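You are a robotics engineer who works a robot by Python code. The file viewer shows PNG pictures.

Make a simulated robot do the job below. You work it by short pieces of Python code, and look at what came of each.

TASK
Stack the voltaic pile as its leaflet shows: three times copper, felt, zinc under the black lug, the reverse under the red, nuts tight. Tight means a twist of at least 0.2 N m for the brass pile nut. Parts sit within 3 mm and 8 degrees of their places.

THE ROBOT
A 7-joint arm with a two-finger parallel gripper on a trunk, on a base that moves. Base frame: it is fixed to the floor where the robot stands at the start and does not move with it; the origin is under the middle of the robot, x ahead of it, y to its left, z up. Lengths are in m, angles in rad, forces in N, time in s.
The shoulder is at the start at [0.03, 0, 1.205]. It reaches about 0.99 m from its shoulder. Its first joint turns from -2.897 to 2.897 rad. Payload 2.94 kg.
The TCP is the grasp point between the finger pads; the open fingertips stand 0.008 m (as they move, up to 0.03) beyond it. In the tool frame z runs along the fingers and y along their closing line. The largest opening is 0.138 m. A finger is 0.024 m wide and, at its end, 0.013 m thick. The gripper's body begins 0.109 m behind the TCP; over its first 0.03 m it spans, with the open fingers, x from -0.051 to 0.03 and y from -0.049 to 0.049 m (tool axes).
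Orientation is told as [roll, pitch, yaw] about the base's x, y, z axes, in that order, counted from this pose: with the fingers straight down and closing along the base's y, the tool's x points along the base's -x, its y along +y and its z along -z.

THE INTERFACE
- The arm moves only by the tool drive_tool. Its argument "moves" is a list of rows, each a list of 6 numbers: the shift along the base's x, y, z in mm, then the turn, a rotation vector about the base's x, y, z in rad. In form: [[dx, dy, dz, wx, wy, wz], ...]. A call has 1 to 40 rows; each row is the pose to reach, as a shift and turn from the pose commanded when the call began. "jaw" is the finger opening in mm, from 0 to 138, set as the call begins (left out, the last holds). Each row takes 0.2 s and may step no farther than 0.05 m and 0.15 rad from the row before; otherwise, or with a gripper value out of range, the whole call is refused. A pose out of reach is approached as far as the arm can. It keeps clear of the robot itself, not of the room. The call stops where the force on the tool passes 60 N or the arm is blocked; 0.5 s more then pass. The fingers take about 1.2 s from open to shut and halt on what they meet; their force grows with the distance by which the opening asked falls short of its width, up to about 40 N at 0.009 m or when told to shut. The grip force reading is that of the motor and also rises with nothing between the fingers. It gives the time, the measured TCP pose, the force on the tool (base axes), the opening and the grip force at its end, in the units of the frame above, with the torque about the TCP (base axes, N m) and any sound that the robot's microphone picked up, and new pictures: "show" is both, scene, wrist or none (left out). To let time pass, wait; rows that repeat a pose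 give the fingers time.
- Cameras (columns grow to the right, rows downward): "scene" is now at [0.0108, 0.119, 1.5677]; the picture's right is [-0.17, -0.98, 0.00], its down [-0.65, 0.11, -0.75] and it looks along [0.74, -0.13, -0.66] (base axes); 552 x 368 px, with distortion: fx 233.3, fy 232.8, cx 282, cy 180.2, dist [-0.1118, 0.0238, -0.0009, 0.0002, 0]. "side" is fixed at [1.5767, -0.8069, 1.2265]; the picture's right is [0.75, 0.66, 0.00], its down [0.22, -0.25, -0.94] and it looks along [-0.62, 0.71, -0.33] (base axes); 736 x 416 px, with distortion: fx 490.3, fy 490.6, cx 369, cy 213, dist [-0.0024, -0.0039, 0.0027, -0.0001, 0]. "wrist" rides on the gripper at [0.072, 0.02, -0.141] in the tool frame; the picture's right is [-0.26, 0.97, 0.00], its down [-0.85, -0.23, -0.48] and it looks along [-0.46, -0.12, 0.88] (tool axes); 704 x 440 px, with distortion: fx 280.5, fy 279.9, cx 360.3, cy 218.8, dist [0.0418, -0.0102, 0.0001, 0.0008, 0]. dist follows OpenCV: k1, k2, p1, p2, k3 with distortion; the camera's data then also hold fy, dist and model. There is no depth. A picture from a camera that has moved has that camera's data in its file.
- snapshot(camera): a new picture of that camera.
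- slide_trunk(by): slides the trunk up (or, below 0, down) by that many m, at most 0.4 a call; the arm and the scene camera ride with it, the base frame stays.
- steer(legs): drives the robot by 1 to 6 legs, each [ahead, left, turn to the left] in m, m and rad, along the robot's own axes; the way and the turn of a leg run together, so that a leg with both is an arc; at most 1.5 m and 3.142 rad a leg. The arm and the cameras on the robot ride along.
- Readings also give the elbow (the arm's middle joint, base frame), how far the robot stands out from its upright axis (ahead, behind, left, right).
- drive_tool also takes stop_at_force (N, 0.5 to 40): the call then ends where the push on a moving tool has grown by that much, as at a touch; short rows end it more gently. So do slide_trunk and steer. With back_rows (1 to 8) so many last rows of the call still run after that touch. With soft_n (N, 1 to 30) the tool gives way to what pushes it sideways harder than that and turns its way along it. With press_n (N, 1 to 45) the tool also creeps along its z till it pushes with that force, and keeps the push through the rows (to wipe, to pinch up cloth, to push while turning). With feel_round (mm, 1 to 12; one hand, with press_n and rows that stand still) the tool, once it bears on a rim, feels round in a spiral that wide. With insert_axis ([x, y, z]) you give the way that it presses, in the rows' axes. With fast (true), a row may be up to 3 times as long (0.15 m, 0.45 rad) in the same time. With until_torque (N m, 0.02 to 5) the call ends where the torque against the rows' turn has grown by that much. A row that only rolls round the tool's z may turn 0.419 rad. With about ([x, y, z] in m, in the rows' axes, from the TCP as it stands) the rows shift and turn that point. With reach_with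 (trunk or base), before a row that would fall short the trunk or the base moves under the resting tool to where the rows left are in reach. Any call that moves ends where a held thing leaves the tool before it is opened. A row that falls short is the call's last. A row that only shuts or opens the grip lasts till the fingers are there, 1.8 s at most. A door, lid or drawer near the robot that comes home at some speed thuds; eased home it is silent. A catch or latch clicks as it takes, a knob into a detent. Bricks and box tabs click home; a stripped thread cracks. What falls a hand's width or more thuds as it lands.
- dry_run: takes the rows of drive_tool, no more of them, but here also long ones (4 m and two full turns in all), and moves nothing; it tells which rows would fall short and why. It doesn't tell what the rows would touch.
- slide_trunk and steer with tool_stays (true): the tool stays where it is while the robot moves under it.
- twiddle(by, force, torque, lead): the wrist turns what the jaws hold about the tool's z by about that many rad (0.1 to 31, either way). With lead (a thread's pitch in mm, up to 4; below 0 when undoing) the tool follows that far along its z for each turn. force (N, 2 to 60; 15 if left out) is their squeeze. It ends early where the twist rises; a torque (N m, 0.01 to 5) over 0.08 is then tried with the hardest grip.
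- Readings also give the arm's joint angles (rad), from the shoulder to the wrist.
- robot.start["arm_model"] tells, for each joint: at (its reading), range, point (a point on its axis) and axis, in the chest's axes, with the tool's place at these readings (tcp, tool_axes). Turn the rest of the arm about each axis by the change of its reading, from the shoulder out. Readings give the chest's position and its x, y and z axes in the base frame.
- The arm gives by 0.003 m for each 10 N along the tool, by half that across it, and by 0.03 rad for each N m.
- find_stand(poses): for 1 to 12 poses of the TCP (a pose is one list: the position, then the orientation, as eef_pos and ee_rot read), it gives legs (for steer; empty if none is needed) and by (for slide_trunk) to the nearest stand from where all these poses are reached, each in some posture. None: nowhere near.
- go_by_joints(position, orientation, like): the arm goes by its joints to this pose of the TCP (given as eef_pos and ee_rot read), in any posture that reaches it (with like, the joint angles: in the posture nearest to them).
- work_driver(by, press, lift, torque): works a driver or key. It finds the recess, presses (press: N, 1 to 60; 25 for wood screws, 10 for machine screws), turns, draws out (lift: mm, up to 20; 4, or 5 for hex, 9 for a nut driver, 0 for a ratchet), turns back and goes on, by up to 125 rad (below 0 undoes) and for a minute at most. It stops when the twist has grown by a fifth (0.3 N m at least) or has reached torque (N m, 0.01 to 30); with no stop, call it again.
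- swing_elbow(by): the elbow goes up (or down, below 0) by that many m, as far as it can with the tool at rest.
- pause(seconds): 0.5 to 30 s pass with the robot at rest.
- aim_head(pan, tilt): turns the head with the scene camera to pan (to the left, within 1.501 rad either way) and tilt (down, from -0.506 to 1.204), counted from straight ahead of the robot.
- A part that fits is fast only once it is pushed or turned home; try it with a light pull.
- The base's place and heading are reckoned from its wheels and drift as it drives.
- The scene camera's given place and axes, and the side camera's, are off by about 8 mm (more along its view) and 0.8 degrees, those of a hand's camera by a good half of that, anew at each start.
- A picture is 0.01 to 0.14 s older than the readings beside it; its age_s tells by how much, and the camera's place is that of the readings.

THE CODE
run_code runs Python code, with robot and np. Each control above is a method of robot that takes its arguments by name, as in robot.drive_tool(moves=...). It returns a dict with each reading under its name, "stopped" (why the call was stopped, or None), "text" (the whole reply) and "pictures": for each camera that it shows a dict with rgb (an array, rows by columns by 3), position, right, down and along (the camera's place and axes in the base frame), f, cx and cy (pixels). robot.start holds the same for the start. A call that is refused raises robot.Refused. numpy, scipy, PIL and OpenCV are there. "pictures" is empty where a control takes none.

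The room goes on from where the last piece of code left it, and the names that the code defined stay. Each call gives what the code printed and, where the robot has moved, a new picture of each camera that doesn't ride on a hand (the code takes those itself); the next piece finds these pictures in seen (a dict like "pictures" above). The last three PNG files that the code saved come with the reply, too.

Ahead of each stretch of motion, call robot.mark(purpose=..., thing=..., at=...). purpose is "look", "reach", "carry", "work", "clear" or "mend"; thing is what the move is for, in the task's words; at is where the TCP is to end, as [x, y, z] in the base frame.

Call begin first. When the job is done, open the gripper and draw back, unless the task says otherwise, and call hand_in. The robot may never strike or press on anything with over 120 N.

Request:
begin()

```text
The code runs in /workdir/runs/start0.
t: 0.0
eef_pos: [0.3979, 0.0909, 1.1721]
ee_rot: [0.001, 0.001, 0.0]
wrist_force: [0.0, 0.5, -0.2]
torque: [0.07, 0.03, -0.04]
width: 0.1379
grip_force: 0.0
joint angles: [-0.44, 0.04, -0.204, 1.97, 0.009, 1.131, 0.232]
elbow: [0.0749, 0.0131, 1.5605]
trunk travel left (down, up): [-0.425, 0.029]
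robot x, y, heading: [-0.0016, -0.0005, 0.001]
stands out: [0.45, 0.283, 0.283, 0.283]
chest position: [0.0, 0.0002, 1.2044]
chest axes: [[1.0, 0.0, 0.0], [0.0, 1.0, 0.0], [0.0, 0.0, 1.0]]
head pan, tilt: [-0.175, 0.716]
at 0 s; pictures: scene, side
```

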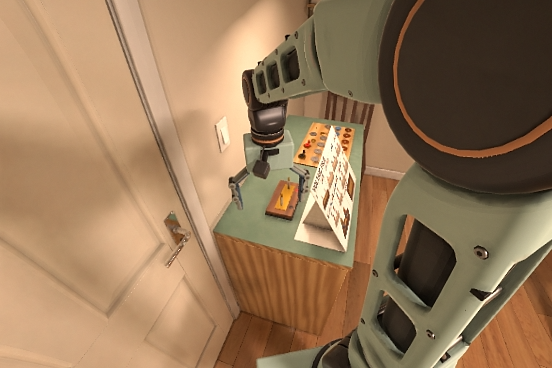

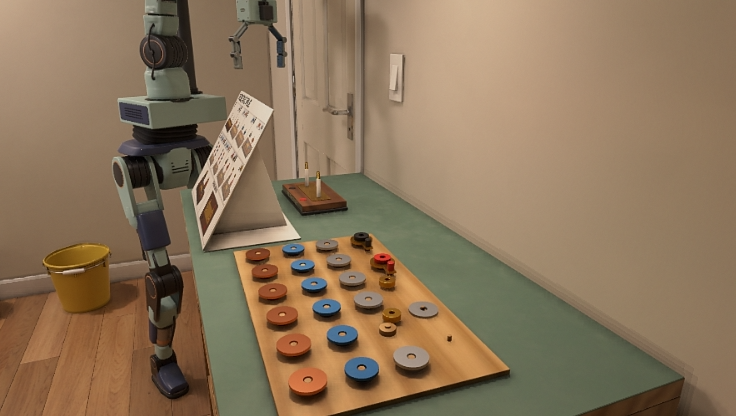

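```python
import pprint
s=robot.start
for k,v in s.items():
    if k!='pictures':
        print(k, v)
for k,v in s['pictures'].items():
    print(k,{a:b for a,b in v.items() if a!='rgb'})
from PIL import Image
import os
print(os.getcwd())
def save(p,name,scale=2,crop=None):
    im=Image.fromarray(p['rgb'] if isinstance(p,dict) else p)
    if crop: im=im.crop(crop)
    im=im.resize((int(im.width*scale),int(im.height*scale)),Image.LANCZOS)
    im.save(name)
save(s['pictures']['scene'],'a.png',5,(190,90,400,280))
save(s['pictures']['side'],'b.png',3,(170,70,530,416))
r=robot.snapshot(camera='wrist')
print(r['text'])
save(r['pictures']['wrist'],'c.png',2)
```

```text
stopped None
text t: 0.0
eef_pos: [0.3979, 0.0909, 1.1721]
ee_rot: [0.001, 0.001, 0.0]
wrist_force: [0.0, 0.5, -0.2]
torque: [0.07, 0.03, -0.04]
width: 0.1379
grip_force: 0.0
joint angles: [-0.44, 0.04, -0.204, 1.97, 0.009, 1.131, 0.232]
elbow: [0.0749, 0.0131, 1.5605]
trunk travel left (down, up): [-0.425, 0.029]
robot x, y, heading: [-0.0016, -0.0005, 0.001]
stands out: [0.45, 0.283, 0.283, 0.283]
chest position: [0.0, 0.0002, 1.2044]
chest axes: [[1.0, 0.0, 0.0], [0.0, 1.0, 0.0], [0.0, 0.0, 1.0]]
head pan, tilt: [-0.175, 0.716]
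t 0.0
eef_pos [0.3979, 0.0909, 1.1721]
ee_rot [0.001, 0.001, 0.0]
wrist_force [0.0, 0.5, -0.2]
torque [0.07, 0.03, -0.04]
width 0.1379
grip_force 0.0
joint angles [-0.44, 0.04, -0.204, 1.97, 0.009, 1.131, 0.232]
elbow [0.0749, 0.0131, 1.5605]
trunk travel left (down, up) [-0.425, 0.029]
robot x, y, heading [-0.0016, -0.0005, 0.001]
stands out [0.45, 0.283, 0.283, 0.283]
chest position [0.0, 0.0002, 1.2044]
chest axes [[1.0, 0.0, 0.0], [0.0, 1.0, 0.0], [0.0, 0.0, 1.0]]
head pan, tilt [-0.175, 0.716]
arm_model {'at': [-0.4393, 0.04049, -0.2042, 1.97117, 0.00925, 1.1308, 0.23143], 'range': [[-2.86234, 2.86234], [-1.46608, 2.05949], [-2.56563, 2.56563], [0.03491, 2.56563], [-2.86234, 2.86234], [-2.00713, 2.00713], [-3.00197, 3.00197]], 'point': [[0.03, 0.0, -0.14], [0.03, 0.0, 0.0], [0.034, 0.0019, 0.1079], [0.0764, 0.0142, 0.3583], [0.1892, 0.041, 0.3416], [0.3987, 0.0904, 0.2402], [0.3987, 0.0905, 0.1702]], 'axis': [[0.0, 0.0, -1.0], [-0.4253, 0.905, 0.0], [0.0366, 0.0172, 0.9992], [-0.2332, 0.9724, -0.0082], [0.8806, 0.2076, -0.426], [-0.2294, 0.9733, 0.0001], [0.0, 0.0001, -1.0]], 'slides': [False, False, False, False, False, False, False], 'tcp': [0.3987, 0.0905, -0.0318], 'tool_axes': [[-1.0, 0.0001, 0.0], [0.0001, 1.0, 0.0001], [0.0, 0.0001, -1.0]]}
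scene {'position': array([0.0108, 0.119 , 1.5677]), 'right': array([-0.1731, -0.9849,  0.    ]), 'down': array([-0.6464,  0.1136, -0.7545]), 'along': array([ 0.7431, -0.1306, -0.6563]), 'f': 233.3, 'cx': 282.0, 'cy': 180.2, 'fy': 232.8, 'dist': array([-0.1118,  0.0238, -0.0009,  0.0002,  0.    ]), 'model': 'radial', 'age_s': 0.049}
wrist {'position': array([0.3252, 0.1117, 1.3146]), 'right': array([2.634e-01, 9.648e-01, 2.000e-04]), 'down': array([ 0.848 , -0.2315,  0.4767]), 'along': array([ 0.4599, -0.1254, -0.879 ]), 'f': 280.5, 'cx': 360.3, 'cy': 218.8, 'fy': 279.9, 'dist': array([ 0.0418, -0.0102,  0.0001,  0.0008,  0.    ]), 'model': 'radial', 'age_s': 0.022}
side {'position': array([ 1.5767, -0.8069,  1.2265]), 'right': array([0.7544, 0.6564, 0.    ]), 'down': array([ 0.2187, -0.2514, -0.9428]), 'along': array([-0.6189,  0.7113, -0.3332]), 'f': 490.3, 'cx': 369.0, 'cy': 213.0, 'fy': 490.6, 'dist': array([-0.0024, -0.0039,  0.0027, -0.0001,  0.    ]), 'model': 'radial', 'age_s': 0.086}
/workdir/runs/start0
taken
at 0 s; pictures: a.png, b.png, c.png
```

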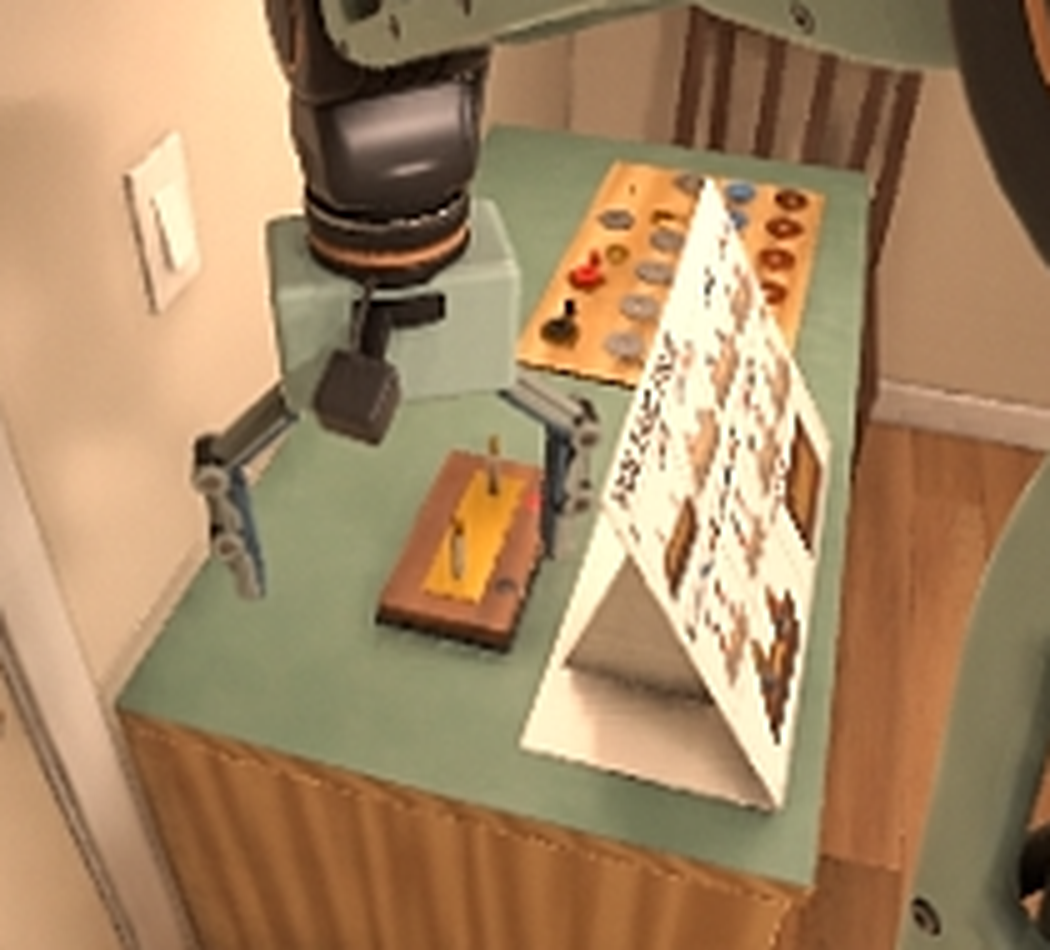

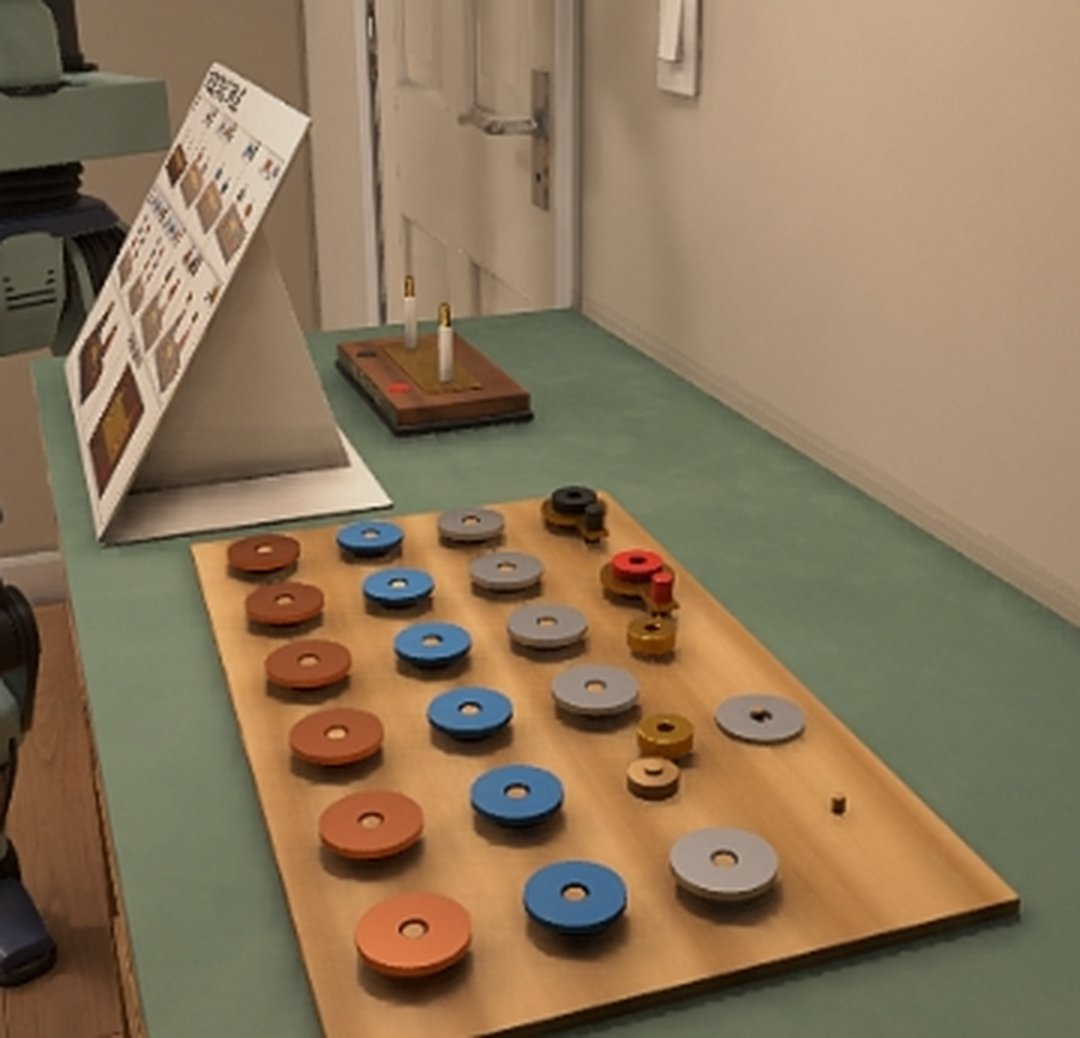

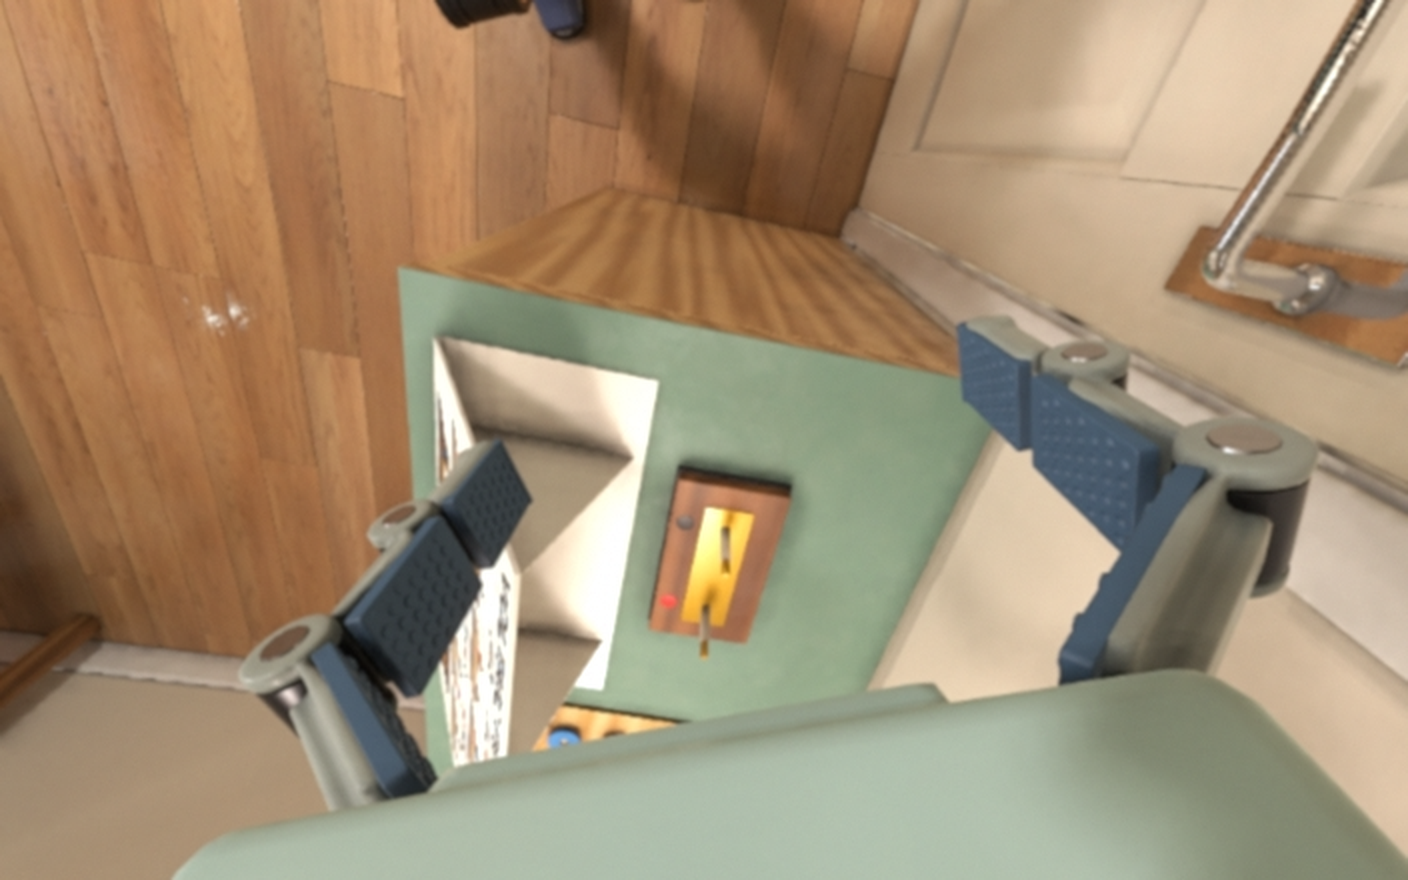

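```python
import cv2
def K_of(p): return np.array([[p['f'],0,p['cx']],[0,p.get('fy',p['f']),p['cy']],[0,0,1.]])
def Rc_of(p):
    R=np.array([p['right'],p['down'],p['along']],float)
    U,S,Vt=np.linalg.svd(R); return U@Vt
def ray(p,uv):
    n=cv2.undistortPointsIter(np.array([[uv]],float),K_of(p),np.array(p['dist'],float),None,None,(3,100,1e-10))[0,0]
    d=Rc_of(p).T@np.array([n[0],n[1],1.]); return np.array(p['position'],float),d/np.linalg.norm(d)
def onz(p,uv,z):
    o,d=ray(p,uv); return o+d*(z-o[2])/d[2]
def proj(p,P):
    P=np.atleast_2d(np.array(P,float)); Q=(P-np.array(p['position']))@Rc_of(p).T
    uv,_=cv2.projectPoints(Q,np.zeros(3),np.zeros(3),K_of(p),np.array(p['dist'],float)); return uv[:,0,:]
def tri(obs):
    A=np.zeros((3,3));b=np.zeros(3);rs=[]
    for p,uv in obs:
        o,d=ray(p,uv);M=np.eye(3)-np.outer(d,d);A+=M;b+=M@o;rs.append((o,M))
    X=np.linalg.solve(A,b);return X,[round(float(np.linalg.norm(M@(X-o))),4) for o,M in rs]
np.set_printoptions(precision=4,suppress=True,linewidth=150)
sc0=s['pictures']['scene'];sd0=s['pictures']['side'];w0=r['pictures']['wrist']
SC=lambda x,y:(190+x/5-.5,90+y/5-.5)
SD=lambda x,y:(170+x/3-.5,70+y/3-.5)
W=lambda x,y:(x/2-.5,y/2-.5)
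pts={
'rodA top':[(sc0,SC(457,522)),(sd0,SD(409,277)),(w0,W(726,572))],
'rodB top':[(sc0,SC(494,437)),(sd0,SD(445,305)),(w0,W(704,657))],
'red dot':[(sc0,SC(533,502)),(sd0,SD(399,388)),(w0,W(669,601))],
'black dot':[(sc0,SC(505,585)),(sd0,SD(366,354)),(w0,W(684,522))],
'counter NR':[(sc0,SC(812,888)),(sd0,SD(34,361)),(w0,W(399,267))],
'counter NL':[(sc0,SC(118,706)),(sd0,SD(574,309))],
'leaf top near':[(sc0,SC(606,508)),(sd0,SD(215,63))],
'leaf top far':[(sc0,SC(709,177)),(sd0,SD(310,120))],
'leaf bot near':[(sc0,SC(779,810)),(sd0,SD(65,366)),(w0,W(436,338))],
'leaf bot far':[(sc0,SC(832,445)),(sd0,SD(100,542))],
'leaf back far':[(sd0,SD(392,504)),(w0,W(603,689))],
'leaf back near':[(sc0,SC(522,746)),(w0,W(659,380))],
'tray NL':[(sc0,SC(519,359)),(sd0,SD(604,492))],
'tray FL':[(sc0,SC(617,162)),(sd0,SD(1018,900))],
'counter FL':[(sc0,SC(492,127)),(sd0,(684,377))],
'black lug':[(sc0,SC(558,326)),(sd0,SD(573,495))],
'red lug':[(sc0,SC(584,272)),(sd0,SD(637,561))],
'cu6':[(sc0,SC(792,200)),(sd0,SD(413,929))],
'stray zn':[(sc0,SC(617,218)),(sd0,SD(760,714))],
}
for k,v in pts.items(): print(k,*tri(v))
```

```text
rodA top [0.6514 0.0166 0.9328] [0.0057, 0.0046, 0.0099]
rodB top [ 0.7468 -0.0314  0.934 ] [0.0059, 0.0046, 0.0103]
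red dot [ 0.7285 -0.0657  0.8693] [0.0038, 0.0056, 0.0093]
black dot [ 0.6353 -0.0208  0.8692] [0.0048, 0.0052, 0.0094]
counter NR [ 0.3497 -0.1758  0.8398] [0.005, 0.0023, 0.0069]
counter NL [0.5899 0.2879 0.8384] [0.0006, 0.0006]
leaf top near [ 0.4756 -0.0458  1.1036] [0.0011, 0.0011]
leaf top far [ 0.8478 -0.2382  1.1064] [0.0007, 0.0007]
leaf bot near [ 0.4089 -0.1748  0.846 ] [0.0033, 0.0054, 0.0083]
leaf bot far [ 0.7757 -0.3714  0.8499] [0.0028, 0.0028]
leaf back far [ 0.8662 -0.1942  0.8471] [0.0069, 0.0069]
leaf back near [ 0.5063 -0.006   0.8278] [0.0081, 0.0081]
tray NL [ 0.9652 -0.1045  0.8504] [0.0047, 0.0047]
tray FL [ 1.3773 -0.3274  0.8507] [0.0044, 0.0044]
counter FL [ 1.5379 -0.1889  0.8393] [0.0058, 0.0058]
black lug [ 0.9847 -0.1528  0.8701] [0.0009, 0.0009]
red lug [ 1.082  -0.2059  0.8708] [0.0012, 0.0012]
cu6 [ 1.2179 -0.5079  0.8628] [0.0045, 0.0045]
stray zn [ 1.2209 -0.2828  0.8561] [0.0035, 0.0035]
at 0 s; pictures: none, as the robot has not moved
```

```python
def rect(p,O,ex,ey,w,h,res):
    xs=np.arange(0,w,res);ys=np.arange(0,h,res)
    X,Y=np.meshgrid(xs,ys)
    P=np.array(O)[None]+X.reshape(-1,1)*np.array(ex)[None]+Y.reshape(-1,1)*np.array(ey)[None]
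    Q=(P-np.array(p['position']))@Rc_of(p).T
    x=Q[:,0]/Q[:,2];y=Q[:,1]/Q[:,2];r2=x*x+y*y
    k1,k2,p1,p2,k3=p['dist']
    c=1+k1*r2+k2*r2*r2
    xd=x*c+2*p1*x*y+p2*(r2+2*x*x);yd=y*c+p1*(r2+2*y*y)+2*p2*x*y
    u=p['f']*xd+p['cx'];v=p['fy']*yd+p['cy']
    bad=(Q[:,2]<=0)|(r2>4);u[bad]=-10
    return cv2.remap(np.ascontiguousarray(p['rgb']),u.reshape(X.shape).astype(np.float32),v.reshape(X.shape).astype(np.float32),cv2.INTER_CUBIC)
def leaf(p,c,name,Wd=1260,Ht=890):
    H=cv2.getPerspectiveTransform(np.float32([[0,0],[Wd,0],[Wd,Ht],[0,Ht]]),np.float32(c))
    im=cv2.warpPerspective(np.ascontiguousarray(p['rgb']),H,(Wd,Ht),flags=cv2.INTER_CUBIC|cv2.WARP_INVERSE_MAP)
    Image.fromarray(im).save(name)
leaf(sd0,[SD(215,63),SD(310,120),SD(100,542),SD(65,366)],'a.png',840,594)
th=-0.475
U=np.array([np.cos(th),np.sin(th),0]);V=np.array([-np.sin(th),np.cos(th),0]);Z=np.array([0,0,1.])
for k,v in pts.items():
    X=tri(v)[0];print(k,round(X@U,4),round(X@V,4),round(X[2],4))
im=rect(sd0,0.85*U+0.40*V+0.862*Z,U,-V,0.6,0.42,0.0005)
Image.fromarray(im).save('b.png')
ims=[rect(p,-0.6*U+0.7*V,U,-V,2.8,2.0,0.005) for p in (sc0,sd0,w0)]
Image.fromarray(np.vstack(ims)).save('c.png')
```

```text
rodA top 0.5717 0.3126 0.9328
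rodB top 0.6785 0.3137 0.934
red dot 0.6779 0.2748 0.8693
black dot 0.5745 0.272 0.8692
counter NR 0.3914 0.0036 0.8398
counter NL 0.3929 0.5258 0.8384
leaf top near 0.4438 0.1768 1.1036
leaf top far 0.8629 0.1759 1.1064
leaf bot near 0.4436 0.0316 0.846
leaf bot far 0.8597 0.0245 0.8499
leaf back far 0.8591 0.2234 0.8471
leaf back near 0.453 0.2263 0.8278
tray NL 0.9062 0.3485 0.8504
tray FL 1.3745 0.3388 0.8507
counter FL 1.4541 0.5354 0.8393
black lug 0.9455 0.3145 0.8701
red lug 1.0563 0.3118 0.8708
cu6 1.3154 0.1053 0.8628
stray zn 1.2151 0.3068 0.8561
at 0 s; pictures: a.png, b.png, c.png
```

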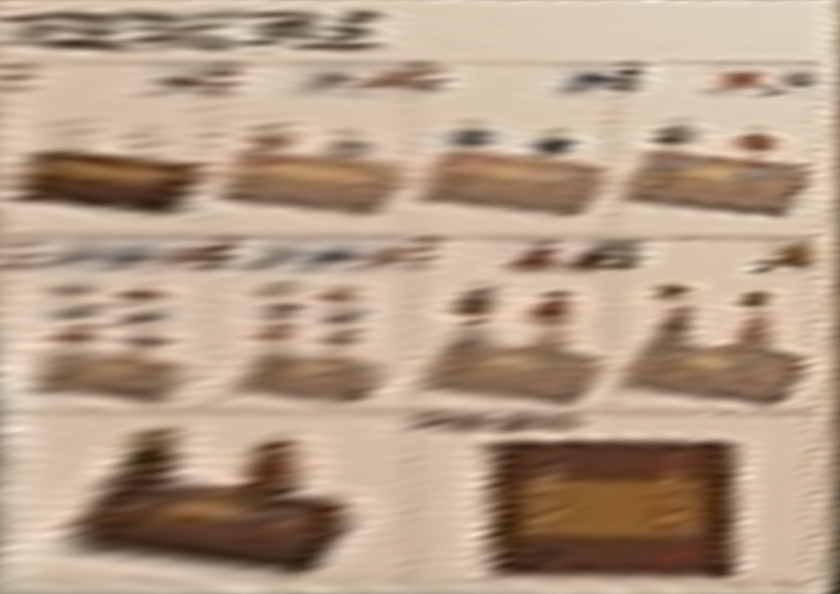

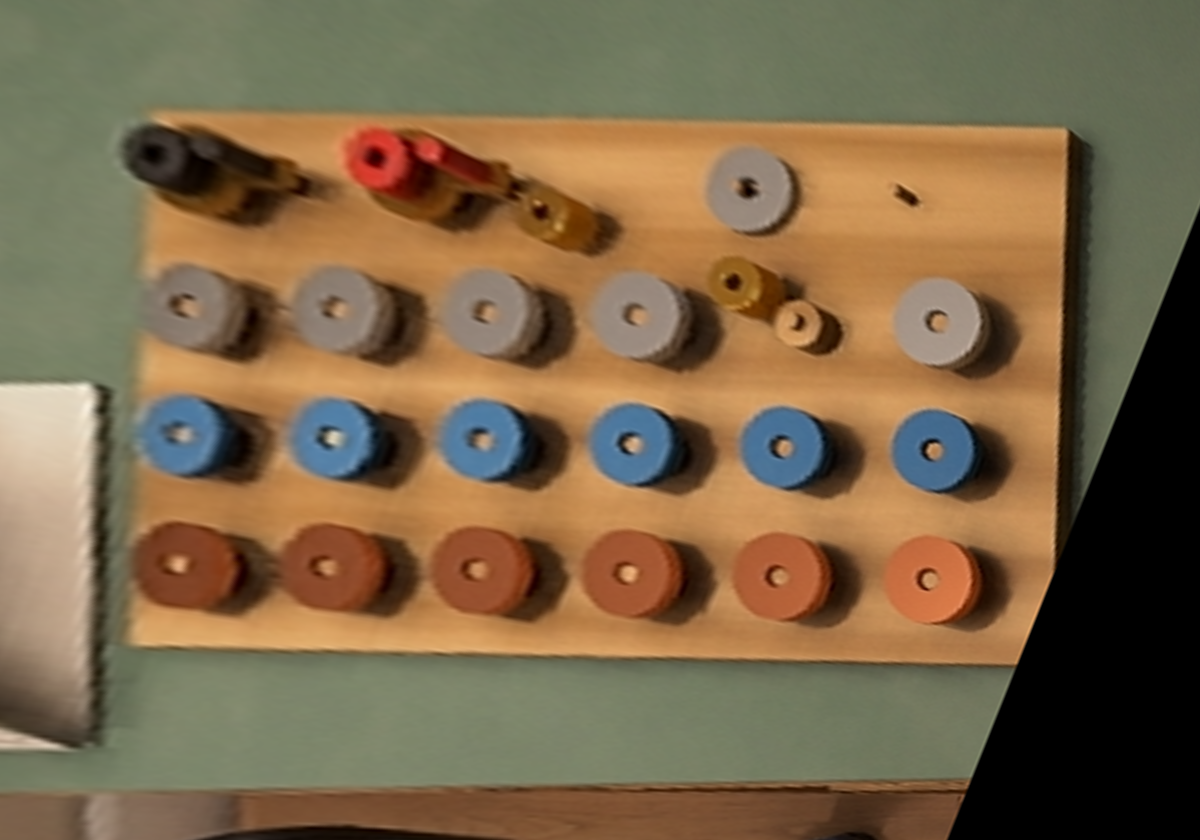

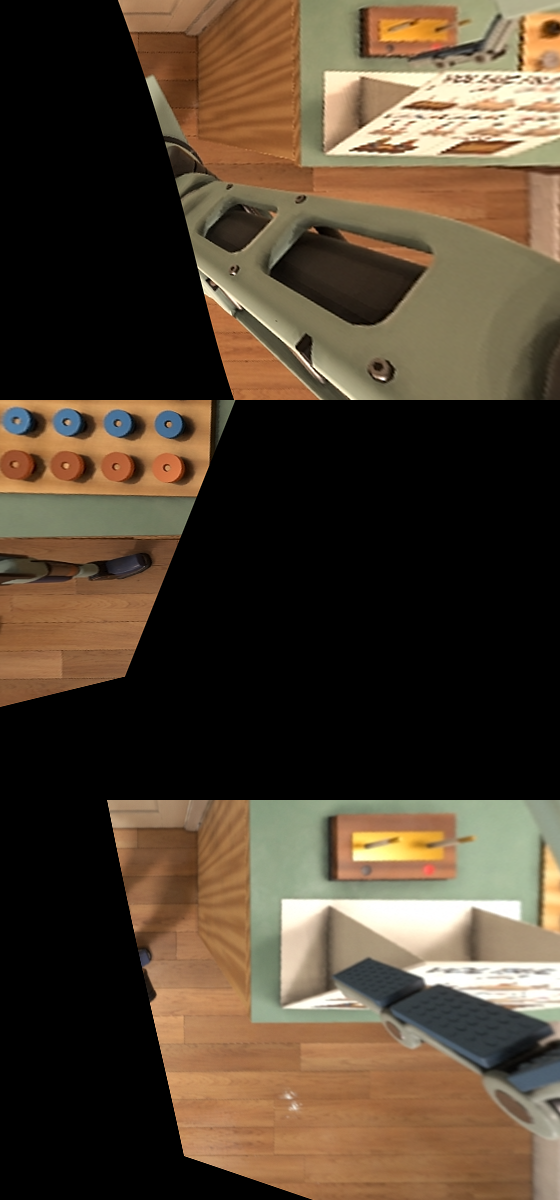

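```python
for uv in [(83,308),(60,305),(108,303),(170,398),(5,298),(150,270)]:
    X=onz(sd0,uv,0);print(uv,X@U,X@V)
def leg_to(p0,h0,p1,h1):
    dh=h1-h0
    R=lambda a:np.array([[np.cos(a),-np.sin(a)],[np.sin(a),np.cos(a)]])
    d=R(-h0)@(np.array(p1)-np.array(p0))
    M=np.eye(2) if abs(dh)<1e-6 else np.array([[np.sin(dh),-(1-np.cos(dh))],[1-np.cos(dh),np.sin(dh)]])/dh
    a=np.linalg.solve(M,d)
    path=[np.array(p0,float)]
    for t in (np.arange(50)+.5)/50: path.append(path[-1]+R(h0+dh*t)@a/50)
    return [float(a[0]),float(a[1]),float(dh)],np.array(path)
l1,p1=leg_to((0,0),-th,(0.24,-0.39),1.15)
l2,p2=leg_to((0.24,-0.39),1.15,(0.70,-0.40),np.pi/2)
P=np.vstack([p1,p2])
d=np.hypot(np.maximum(0.391-P[:,0],0),np.maximum(0.003-P[:,1],0))
print(l1,l2,d.min(),P[::10])
im=rect(w0,-0.6*U+0.7*V+0*Z,U,-V,2.8,2.2,0.004);Image.fromarray(im).save('c.png')
```

```text
(83, 308) -0.6879874966488035 -0.5114702303369915
(60, 305) -0.7629673727313951 -0.62100369886965
(108, 303) -0.6957775874816915 -0.40288246145617457
(170, 398) 0.14862499252362965 -0.1275480848198402
(5, 298) -0.9477818982574613 -0.8936387622647124
(150, 270) -1.0175728168711209 -0.21723216048325075
[-0.12037102987978547, -0.45095185997641046, 0.6749999999999999] [0.08693115043111146, -0.45529619929285686, 0.42079632679489665] 0.3724707279504087 [[ 0.      0.    ]
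 [ 0.0259 -0.0896]
 [ 0.0637 -0.1749]
 [ 0.1126 -0.2543]
 [ 0.1717 -0.3265]
 [ 0.24   -0.39  ]
 [ 0.3218 -0.4061]
 [ 0.4139 -0.4167]
 [ 0.5066 -0.4195]
 [ 0.5991 -0.4145]
 [ 0.6909 -0.4017]]
at 0 s; pictures: c.png
```

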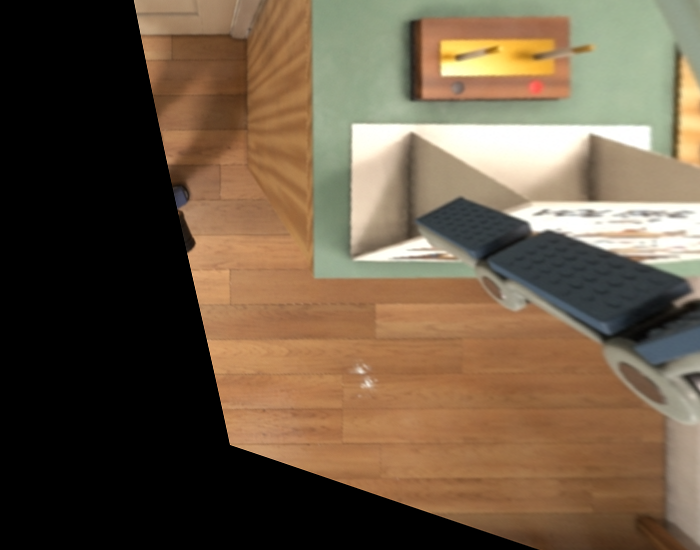

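```python
l1,p1=leg_to((0,0),-th,(0.23,-0.405),1.13)
l2,p2=leg_to((0.23,-0.405),1.13,(0.76,-0.40),np.pi/2)
hd=np.pi/2+th
end=0.76*U-0.40*V+0.398*V-0.091*U+1.172*Z
robot.mark(purpose="reach",thing="front of the counter, past the leaflet to the parts",at=[float(x) for x in end])
r=robot.steer(legs=[l1,l2]);print(r['text'])
w1=robot.snapshot(camera='wrist')['pictures']['wrist']
save(w1,'c.png',2)
```

```text
t: 9.2
eef_pos: [0.5942, -0.3246, 1.1728]
ee_rot: [-0.001, 0.0, 1.095]
wrist_force: [0.1, -0.5, 0.2]
torque: [0.03, 0.0, -0.02]
width: 0.1379
grip_force: 0.1
joint angles: [-0.44, 0.04, -0.204, 1.97, 0.009, 1.131, 0.232]
elbow: [0.5151, -0.6469, 1.5642]
trunk travel left (down, up): [-0.425, 0.029]
robot x, y, heading: [0.4939, -0.72, 1.099]
stands out: [0.45, 0.283, 0.283, 0.283]
chest position: [0.4925, -0.7205, 1.2044]
chest axes: [[0.4574, 0.8893, 0.0001], [-0.8893, 0.4574, -0.0002], [-0.0002, 0.0, 1.0]]
head pan, tilt: [-0.175, 0.716]
at 9 s; pictures: scene, side, c.png
```

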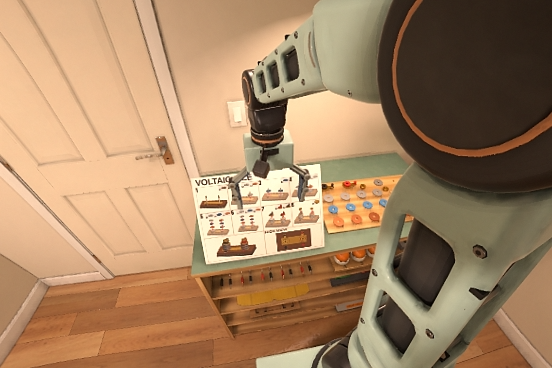

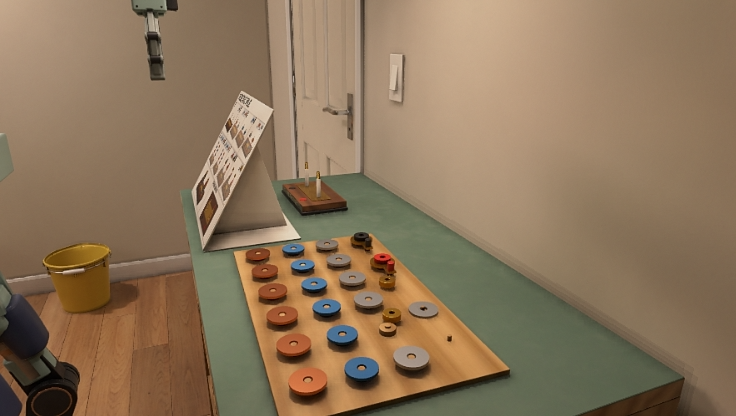

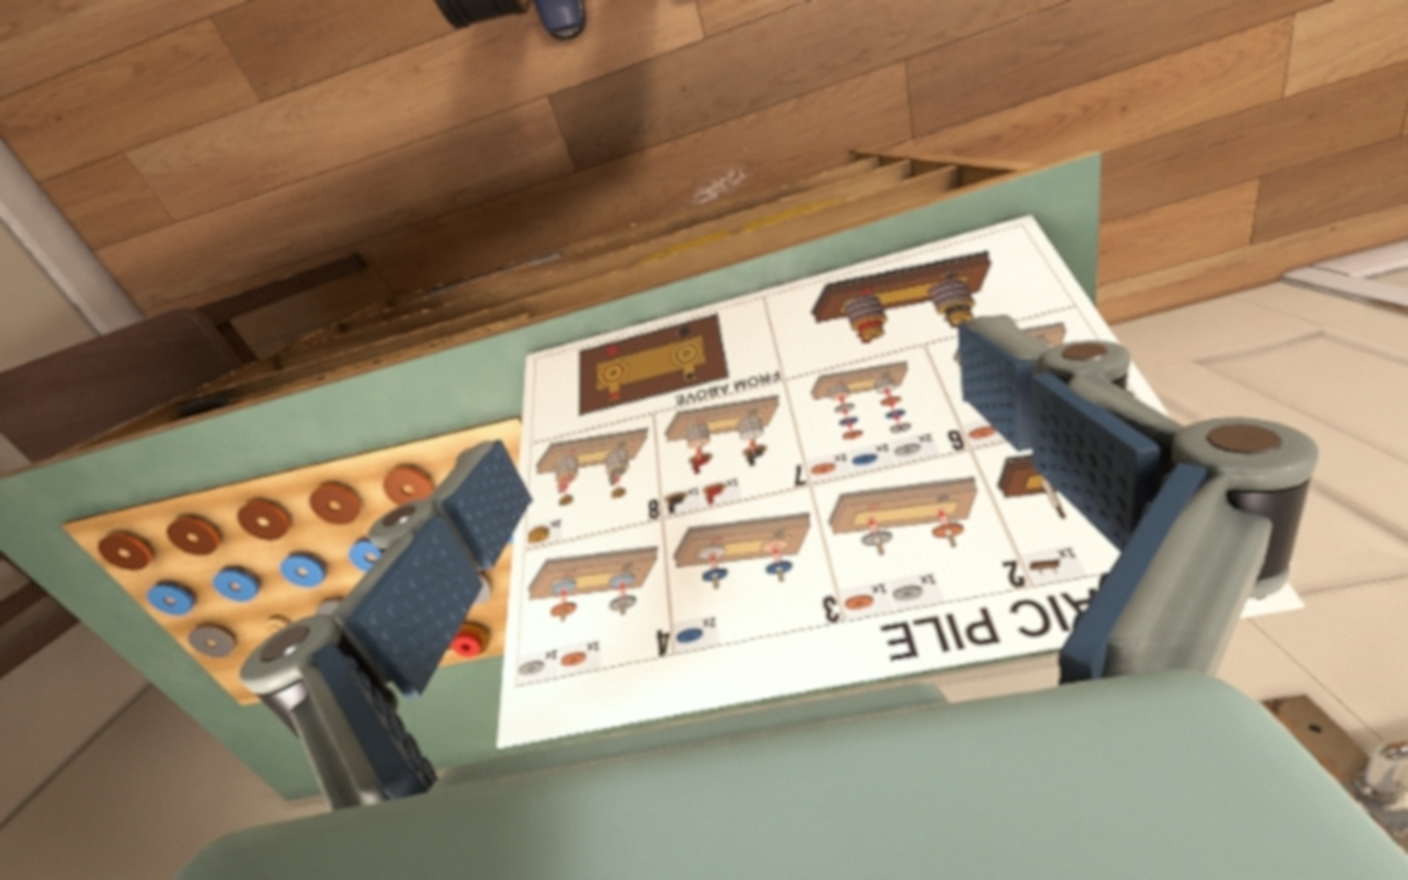

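```python
sc1=r['pictures']['scene']
ws=[robot.snapshot(camera='wrist')['pictures']['wrist']['rgb'].astype(float) for i in range(4)]
w1m=dict(w1);w1m['rgb']=np.mean(ws,0).astype(np.uint8)
leaf(w1m,[W(1305,607),W(497,746),W(526,355),W(1031,214)],'a.png',1680,1188)
im=np.array(Image.open('a.png'))
g=cv2.GaussianBlur(im,(0,0),6);im2=cv2.addWeighted(im,1.8,g,-0.8,0)
Image.fromarray(im2).save('a.png')
Image.fromarray(im2[780:1188,800:1680]).resize((1760,816),Image.LANCZOS).save('b.png')
save(sc1,'c.png',6,(180,140,420,350))
```

```text
at 9 s; pictures: a.png, b.png, c.png
```

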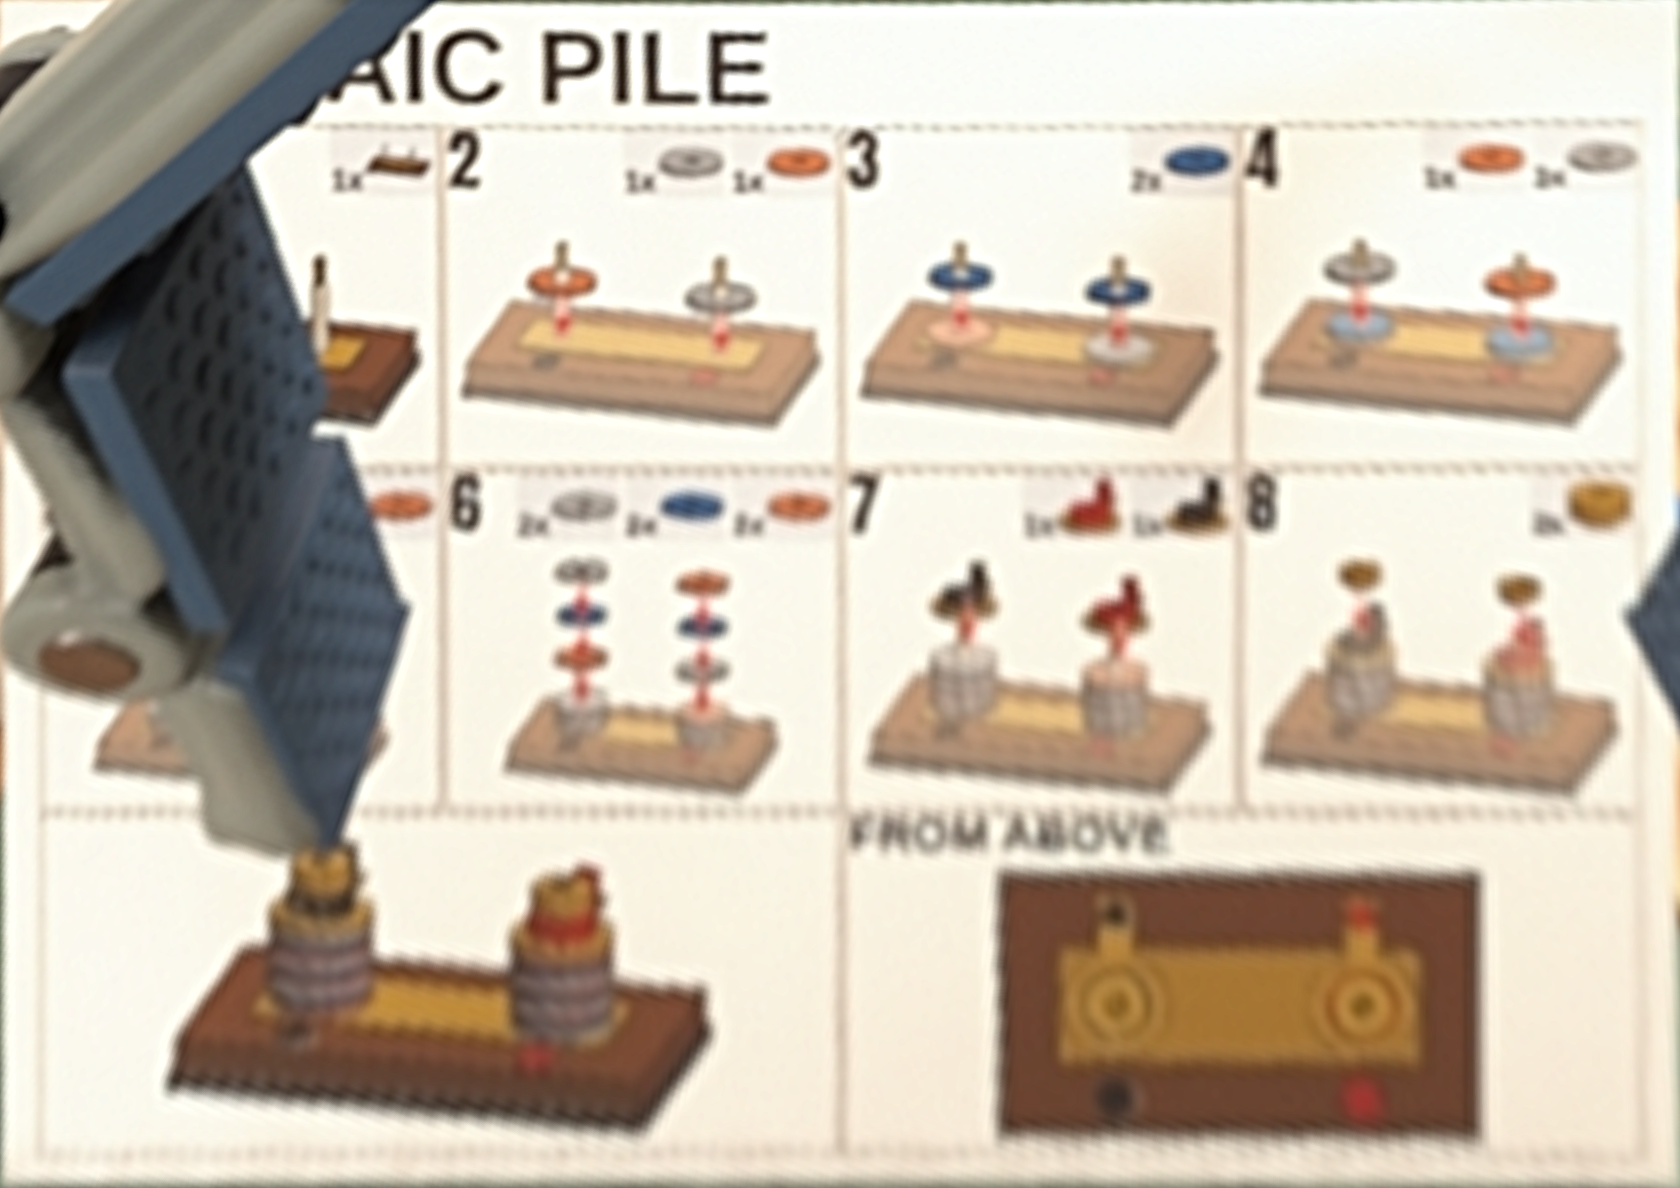

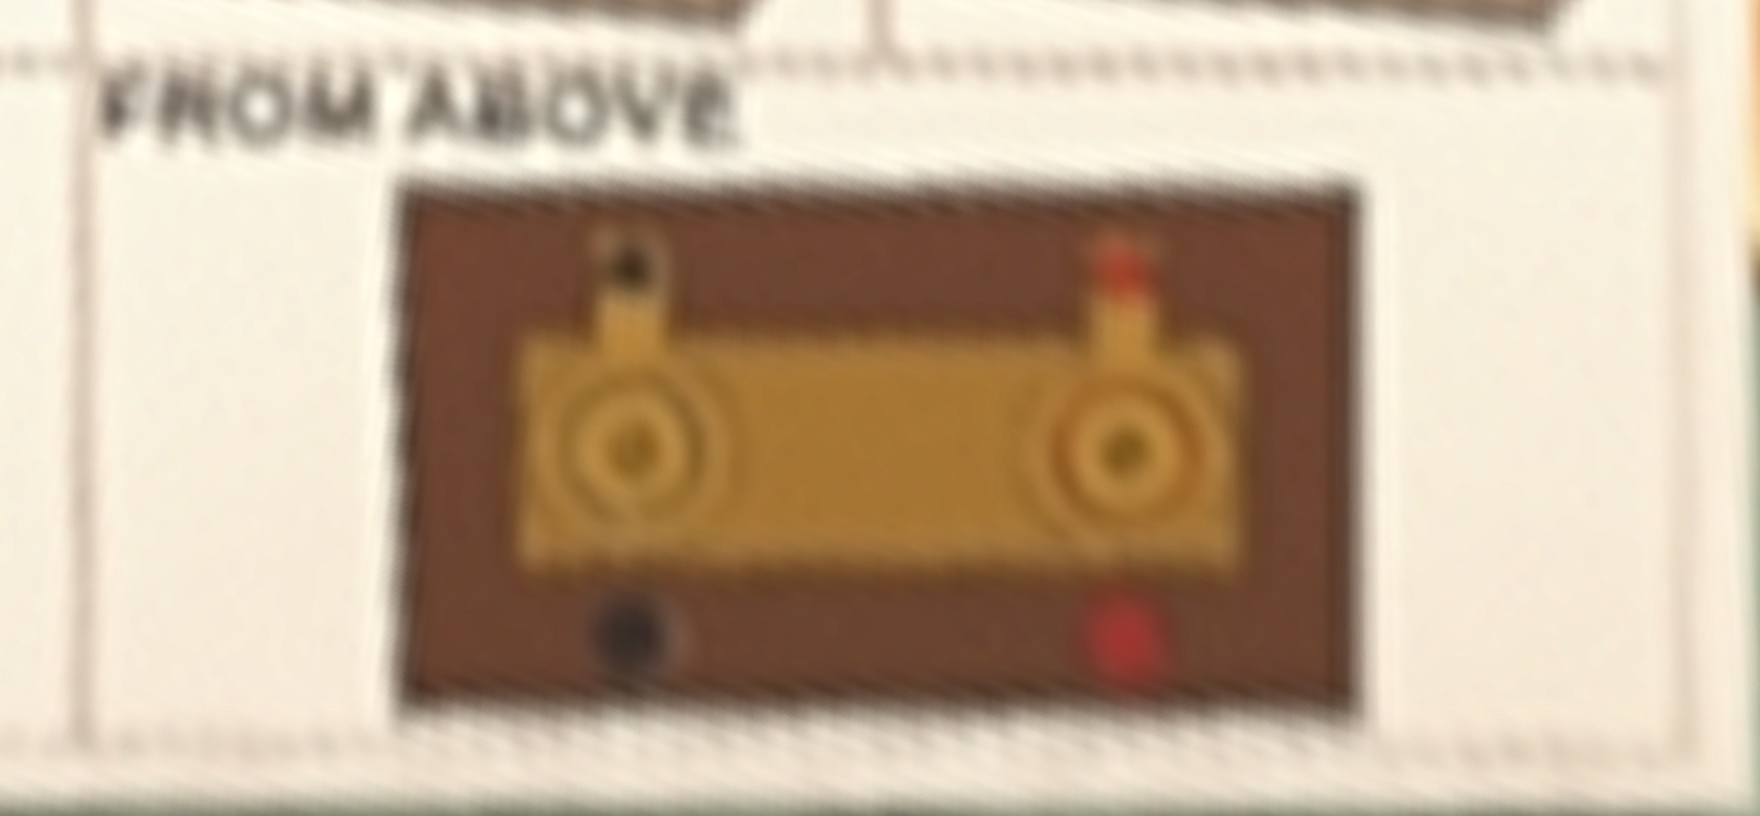

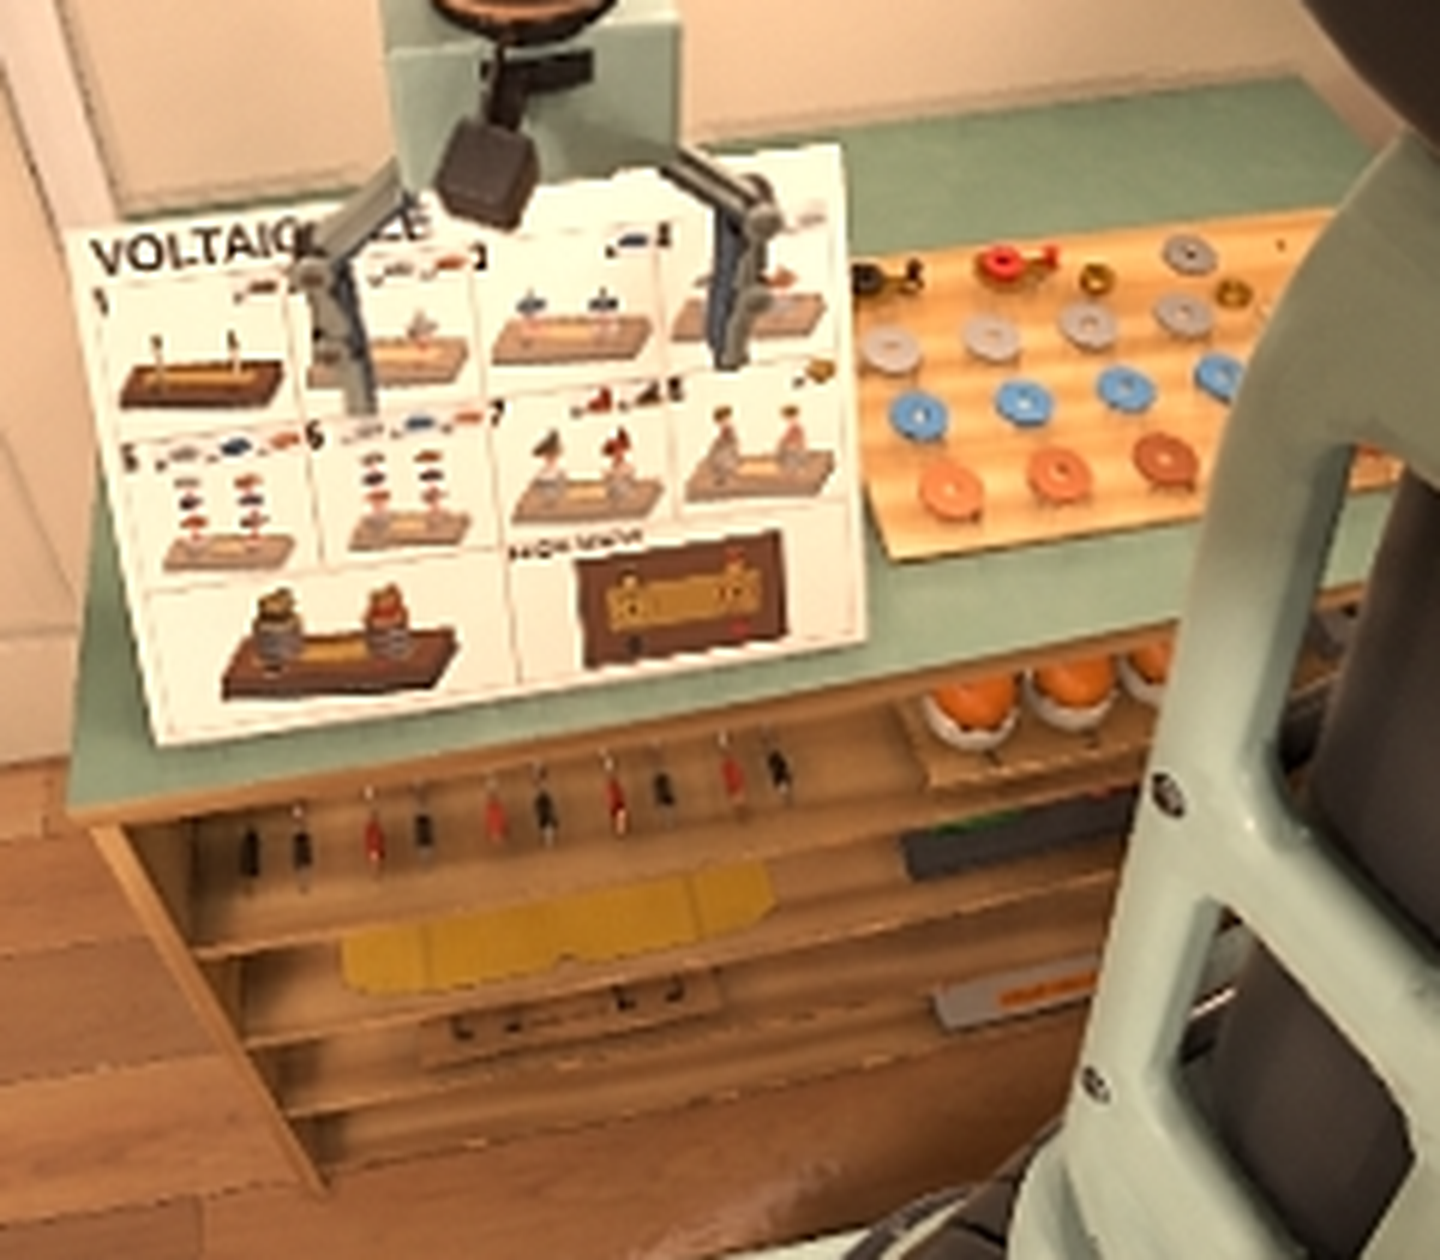

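```python
def uvz(X): X=np.array(X);return np.array([X@U,X@V,X[2]])
def xyz(q): return q[0]*U+q[1]*V+q[2]*Z
S1=lambda x,y:(180+x/6-.5,140+y/6-.5)
for nm,p,uv in [('w NR',w1,W(1100,152)),('w edge',w1,W(520,331)),('w FR',w1,W(0,479)),('s NR',sc1,S1(70,810)),('s edge',sc1,S1(1180,620)),('s FL',sc1,S1(1300,78))]:
    print(nm,uvz(onz(p,uv,0.84)))
for nm,o in {'leaf tr':[(w1,W(497,746)),(sc1,S1(841,144))],'leaf br':[(w1,W(526,355)),(sc1,S1(868,640))],'leaf bl':[(w1,W(1031,214)),(sc1,S1(158,746))],'leaf tl':[(w1,W(1305,607)),(sc1,S1(66,226))],'cu2':[(w1,W(408,485)),(sc1,S1(1060,474))],'red':[(w1,W(466,647)),(sc1,S1(1003,263))]}.items():
    X,e=tri(o);print(nm,uvz(X),e)
print(uvz([0.4939,-0.72,0]))
def pose(q,psi): return [float(x) for x in xyz(q)]+[0,0,float(np.pi/2+th+psi)]
ps=[pose((0.572,0.313,0.895),0.3),pose((0.572,0.313,1.0),0.3),pose((1.32,0.24,0.885),0),pose((1.32,0.11,0.885),0),pose((1.215,0.307,0.88),0),pose((0.94,0.11,0.885),0)]
print(robot.find_stand(poses=ps)['text'])
```

```text
w NR [ 0.3904 -0.002   0.84  ]
w edge [0.8638 0.0087 0.84  ]
w FR [1.4048 0.0168 0.84  ]
s NR [ 0.413  -0.0008  0.84  ]
s edge [1.0755 0.0091 0.84  ]
s FL [1.4745 0.543  0.84  ]
leaf tr [0.8888 0.2093 1.0835] [0.0012, 0.0012]
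leaf br [0.8775 0.0345 0.8321] [0.0056, 0.0056]
leaf bl [0.4636 0.0145 0.8787] [0.0075, 0.0075]
leaf tl [0.4772 0.133  1.1437] [0.0, 0.0]
cu2 [1.0442 0.1299 0.8387] [0.0047, 0.0047]
red [1.0964 0.3549 0.8311] [0.0015, 0.0015]
[ 0.7685 -0.4144  0.    ]
legs: None
by: None
at 9 s; pictures: scene, side
```

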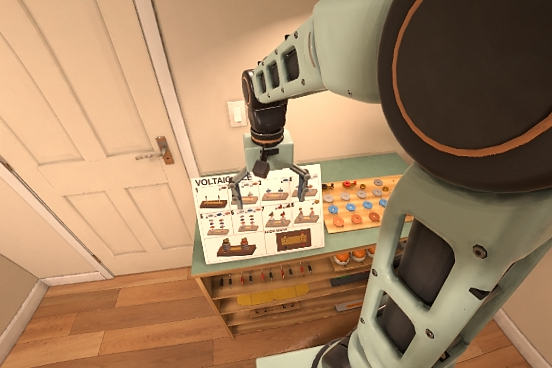

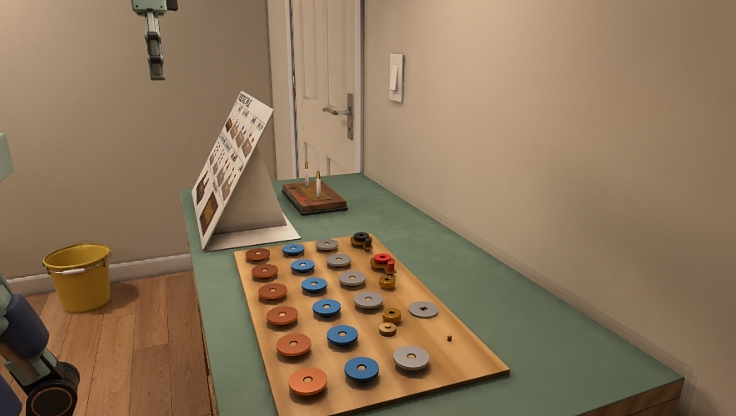

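```python
cur=np.array(r['eef_pos']);print(uvz(cur))
rob=uvz([0.4939,-0.72,0])
def test(du,dv,z,psi=0):
    T=xyz((rob[0]+du,rob[1]+dv,z));d=(T-cur)*1000
    return robot.dry_run(moves=[[*map(float,d),0,0,psi]])['text']
for a in [(-0.33,0.62,0.895,0.3),(-0.33,0.62,1.0,0.3),(-0.35,0.64,0.895,0.3),(0,0.72,0.895),(0,0.74,0.895),(0.42,0.55,0.885),(0.44,0.56,0.885),(0.32,0.62,0.88),(0.04,0.42,0.885)]:
    print(a,test(*a))
for sub in ([0,1],[2,3,4],[0,4],[0,2],[0,5]):
    print(sub,robot.find_stand(poses=[ps[i] for i in sub])['text'])
```

```text
[ 0.6769 -0.0169  1.1728]
(-0.33, 0.62, 0.895, 0.3) every row is in reach
(-0.33, 0.62, 1.0, 0.3) every row is in reach
(-0.35, 0.64, 0.895, 0.3) every row is in reach
(0, 0.72, 0.895) every row is in reach
(0, 0.74, 0.895) every row is in reach
(0.42, 0.55, 0.885) every row is in reach
(0.44, 0.56, 0.885) every row is in reach
(0.32, 0.62, 0.88) every row is in reach
(0.04, 0.42, 0.885) every row is in reach
[0, 1] legs: [[0.075, 0.15, 0.0]]
by: 0.0
[2, 3, 4] legs: [[0.075, -0.375, 0.0]]
by: 0.0
[0, 4] legs: None
by: None
[0, 2] legs: None
by: None
[0, 5] legs: [[0.075, 0.075, 0.0]]
by: 0.0
at 9 s; pictures: scene, side
```

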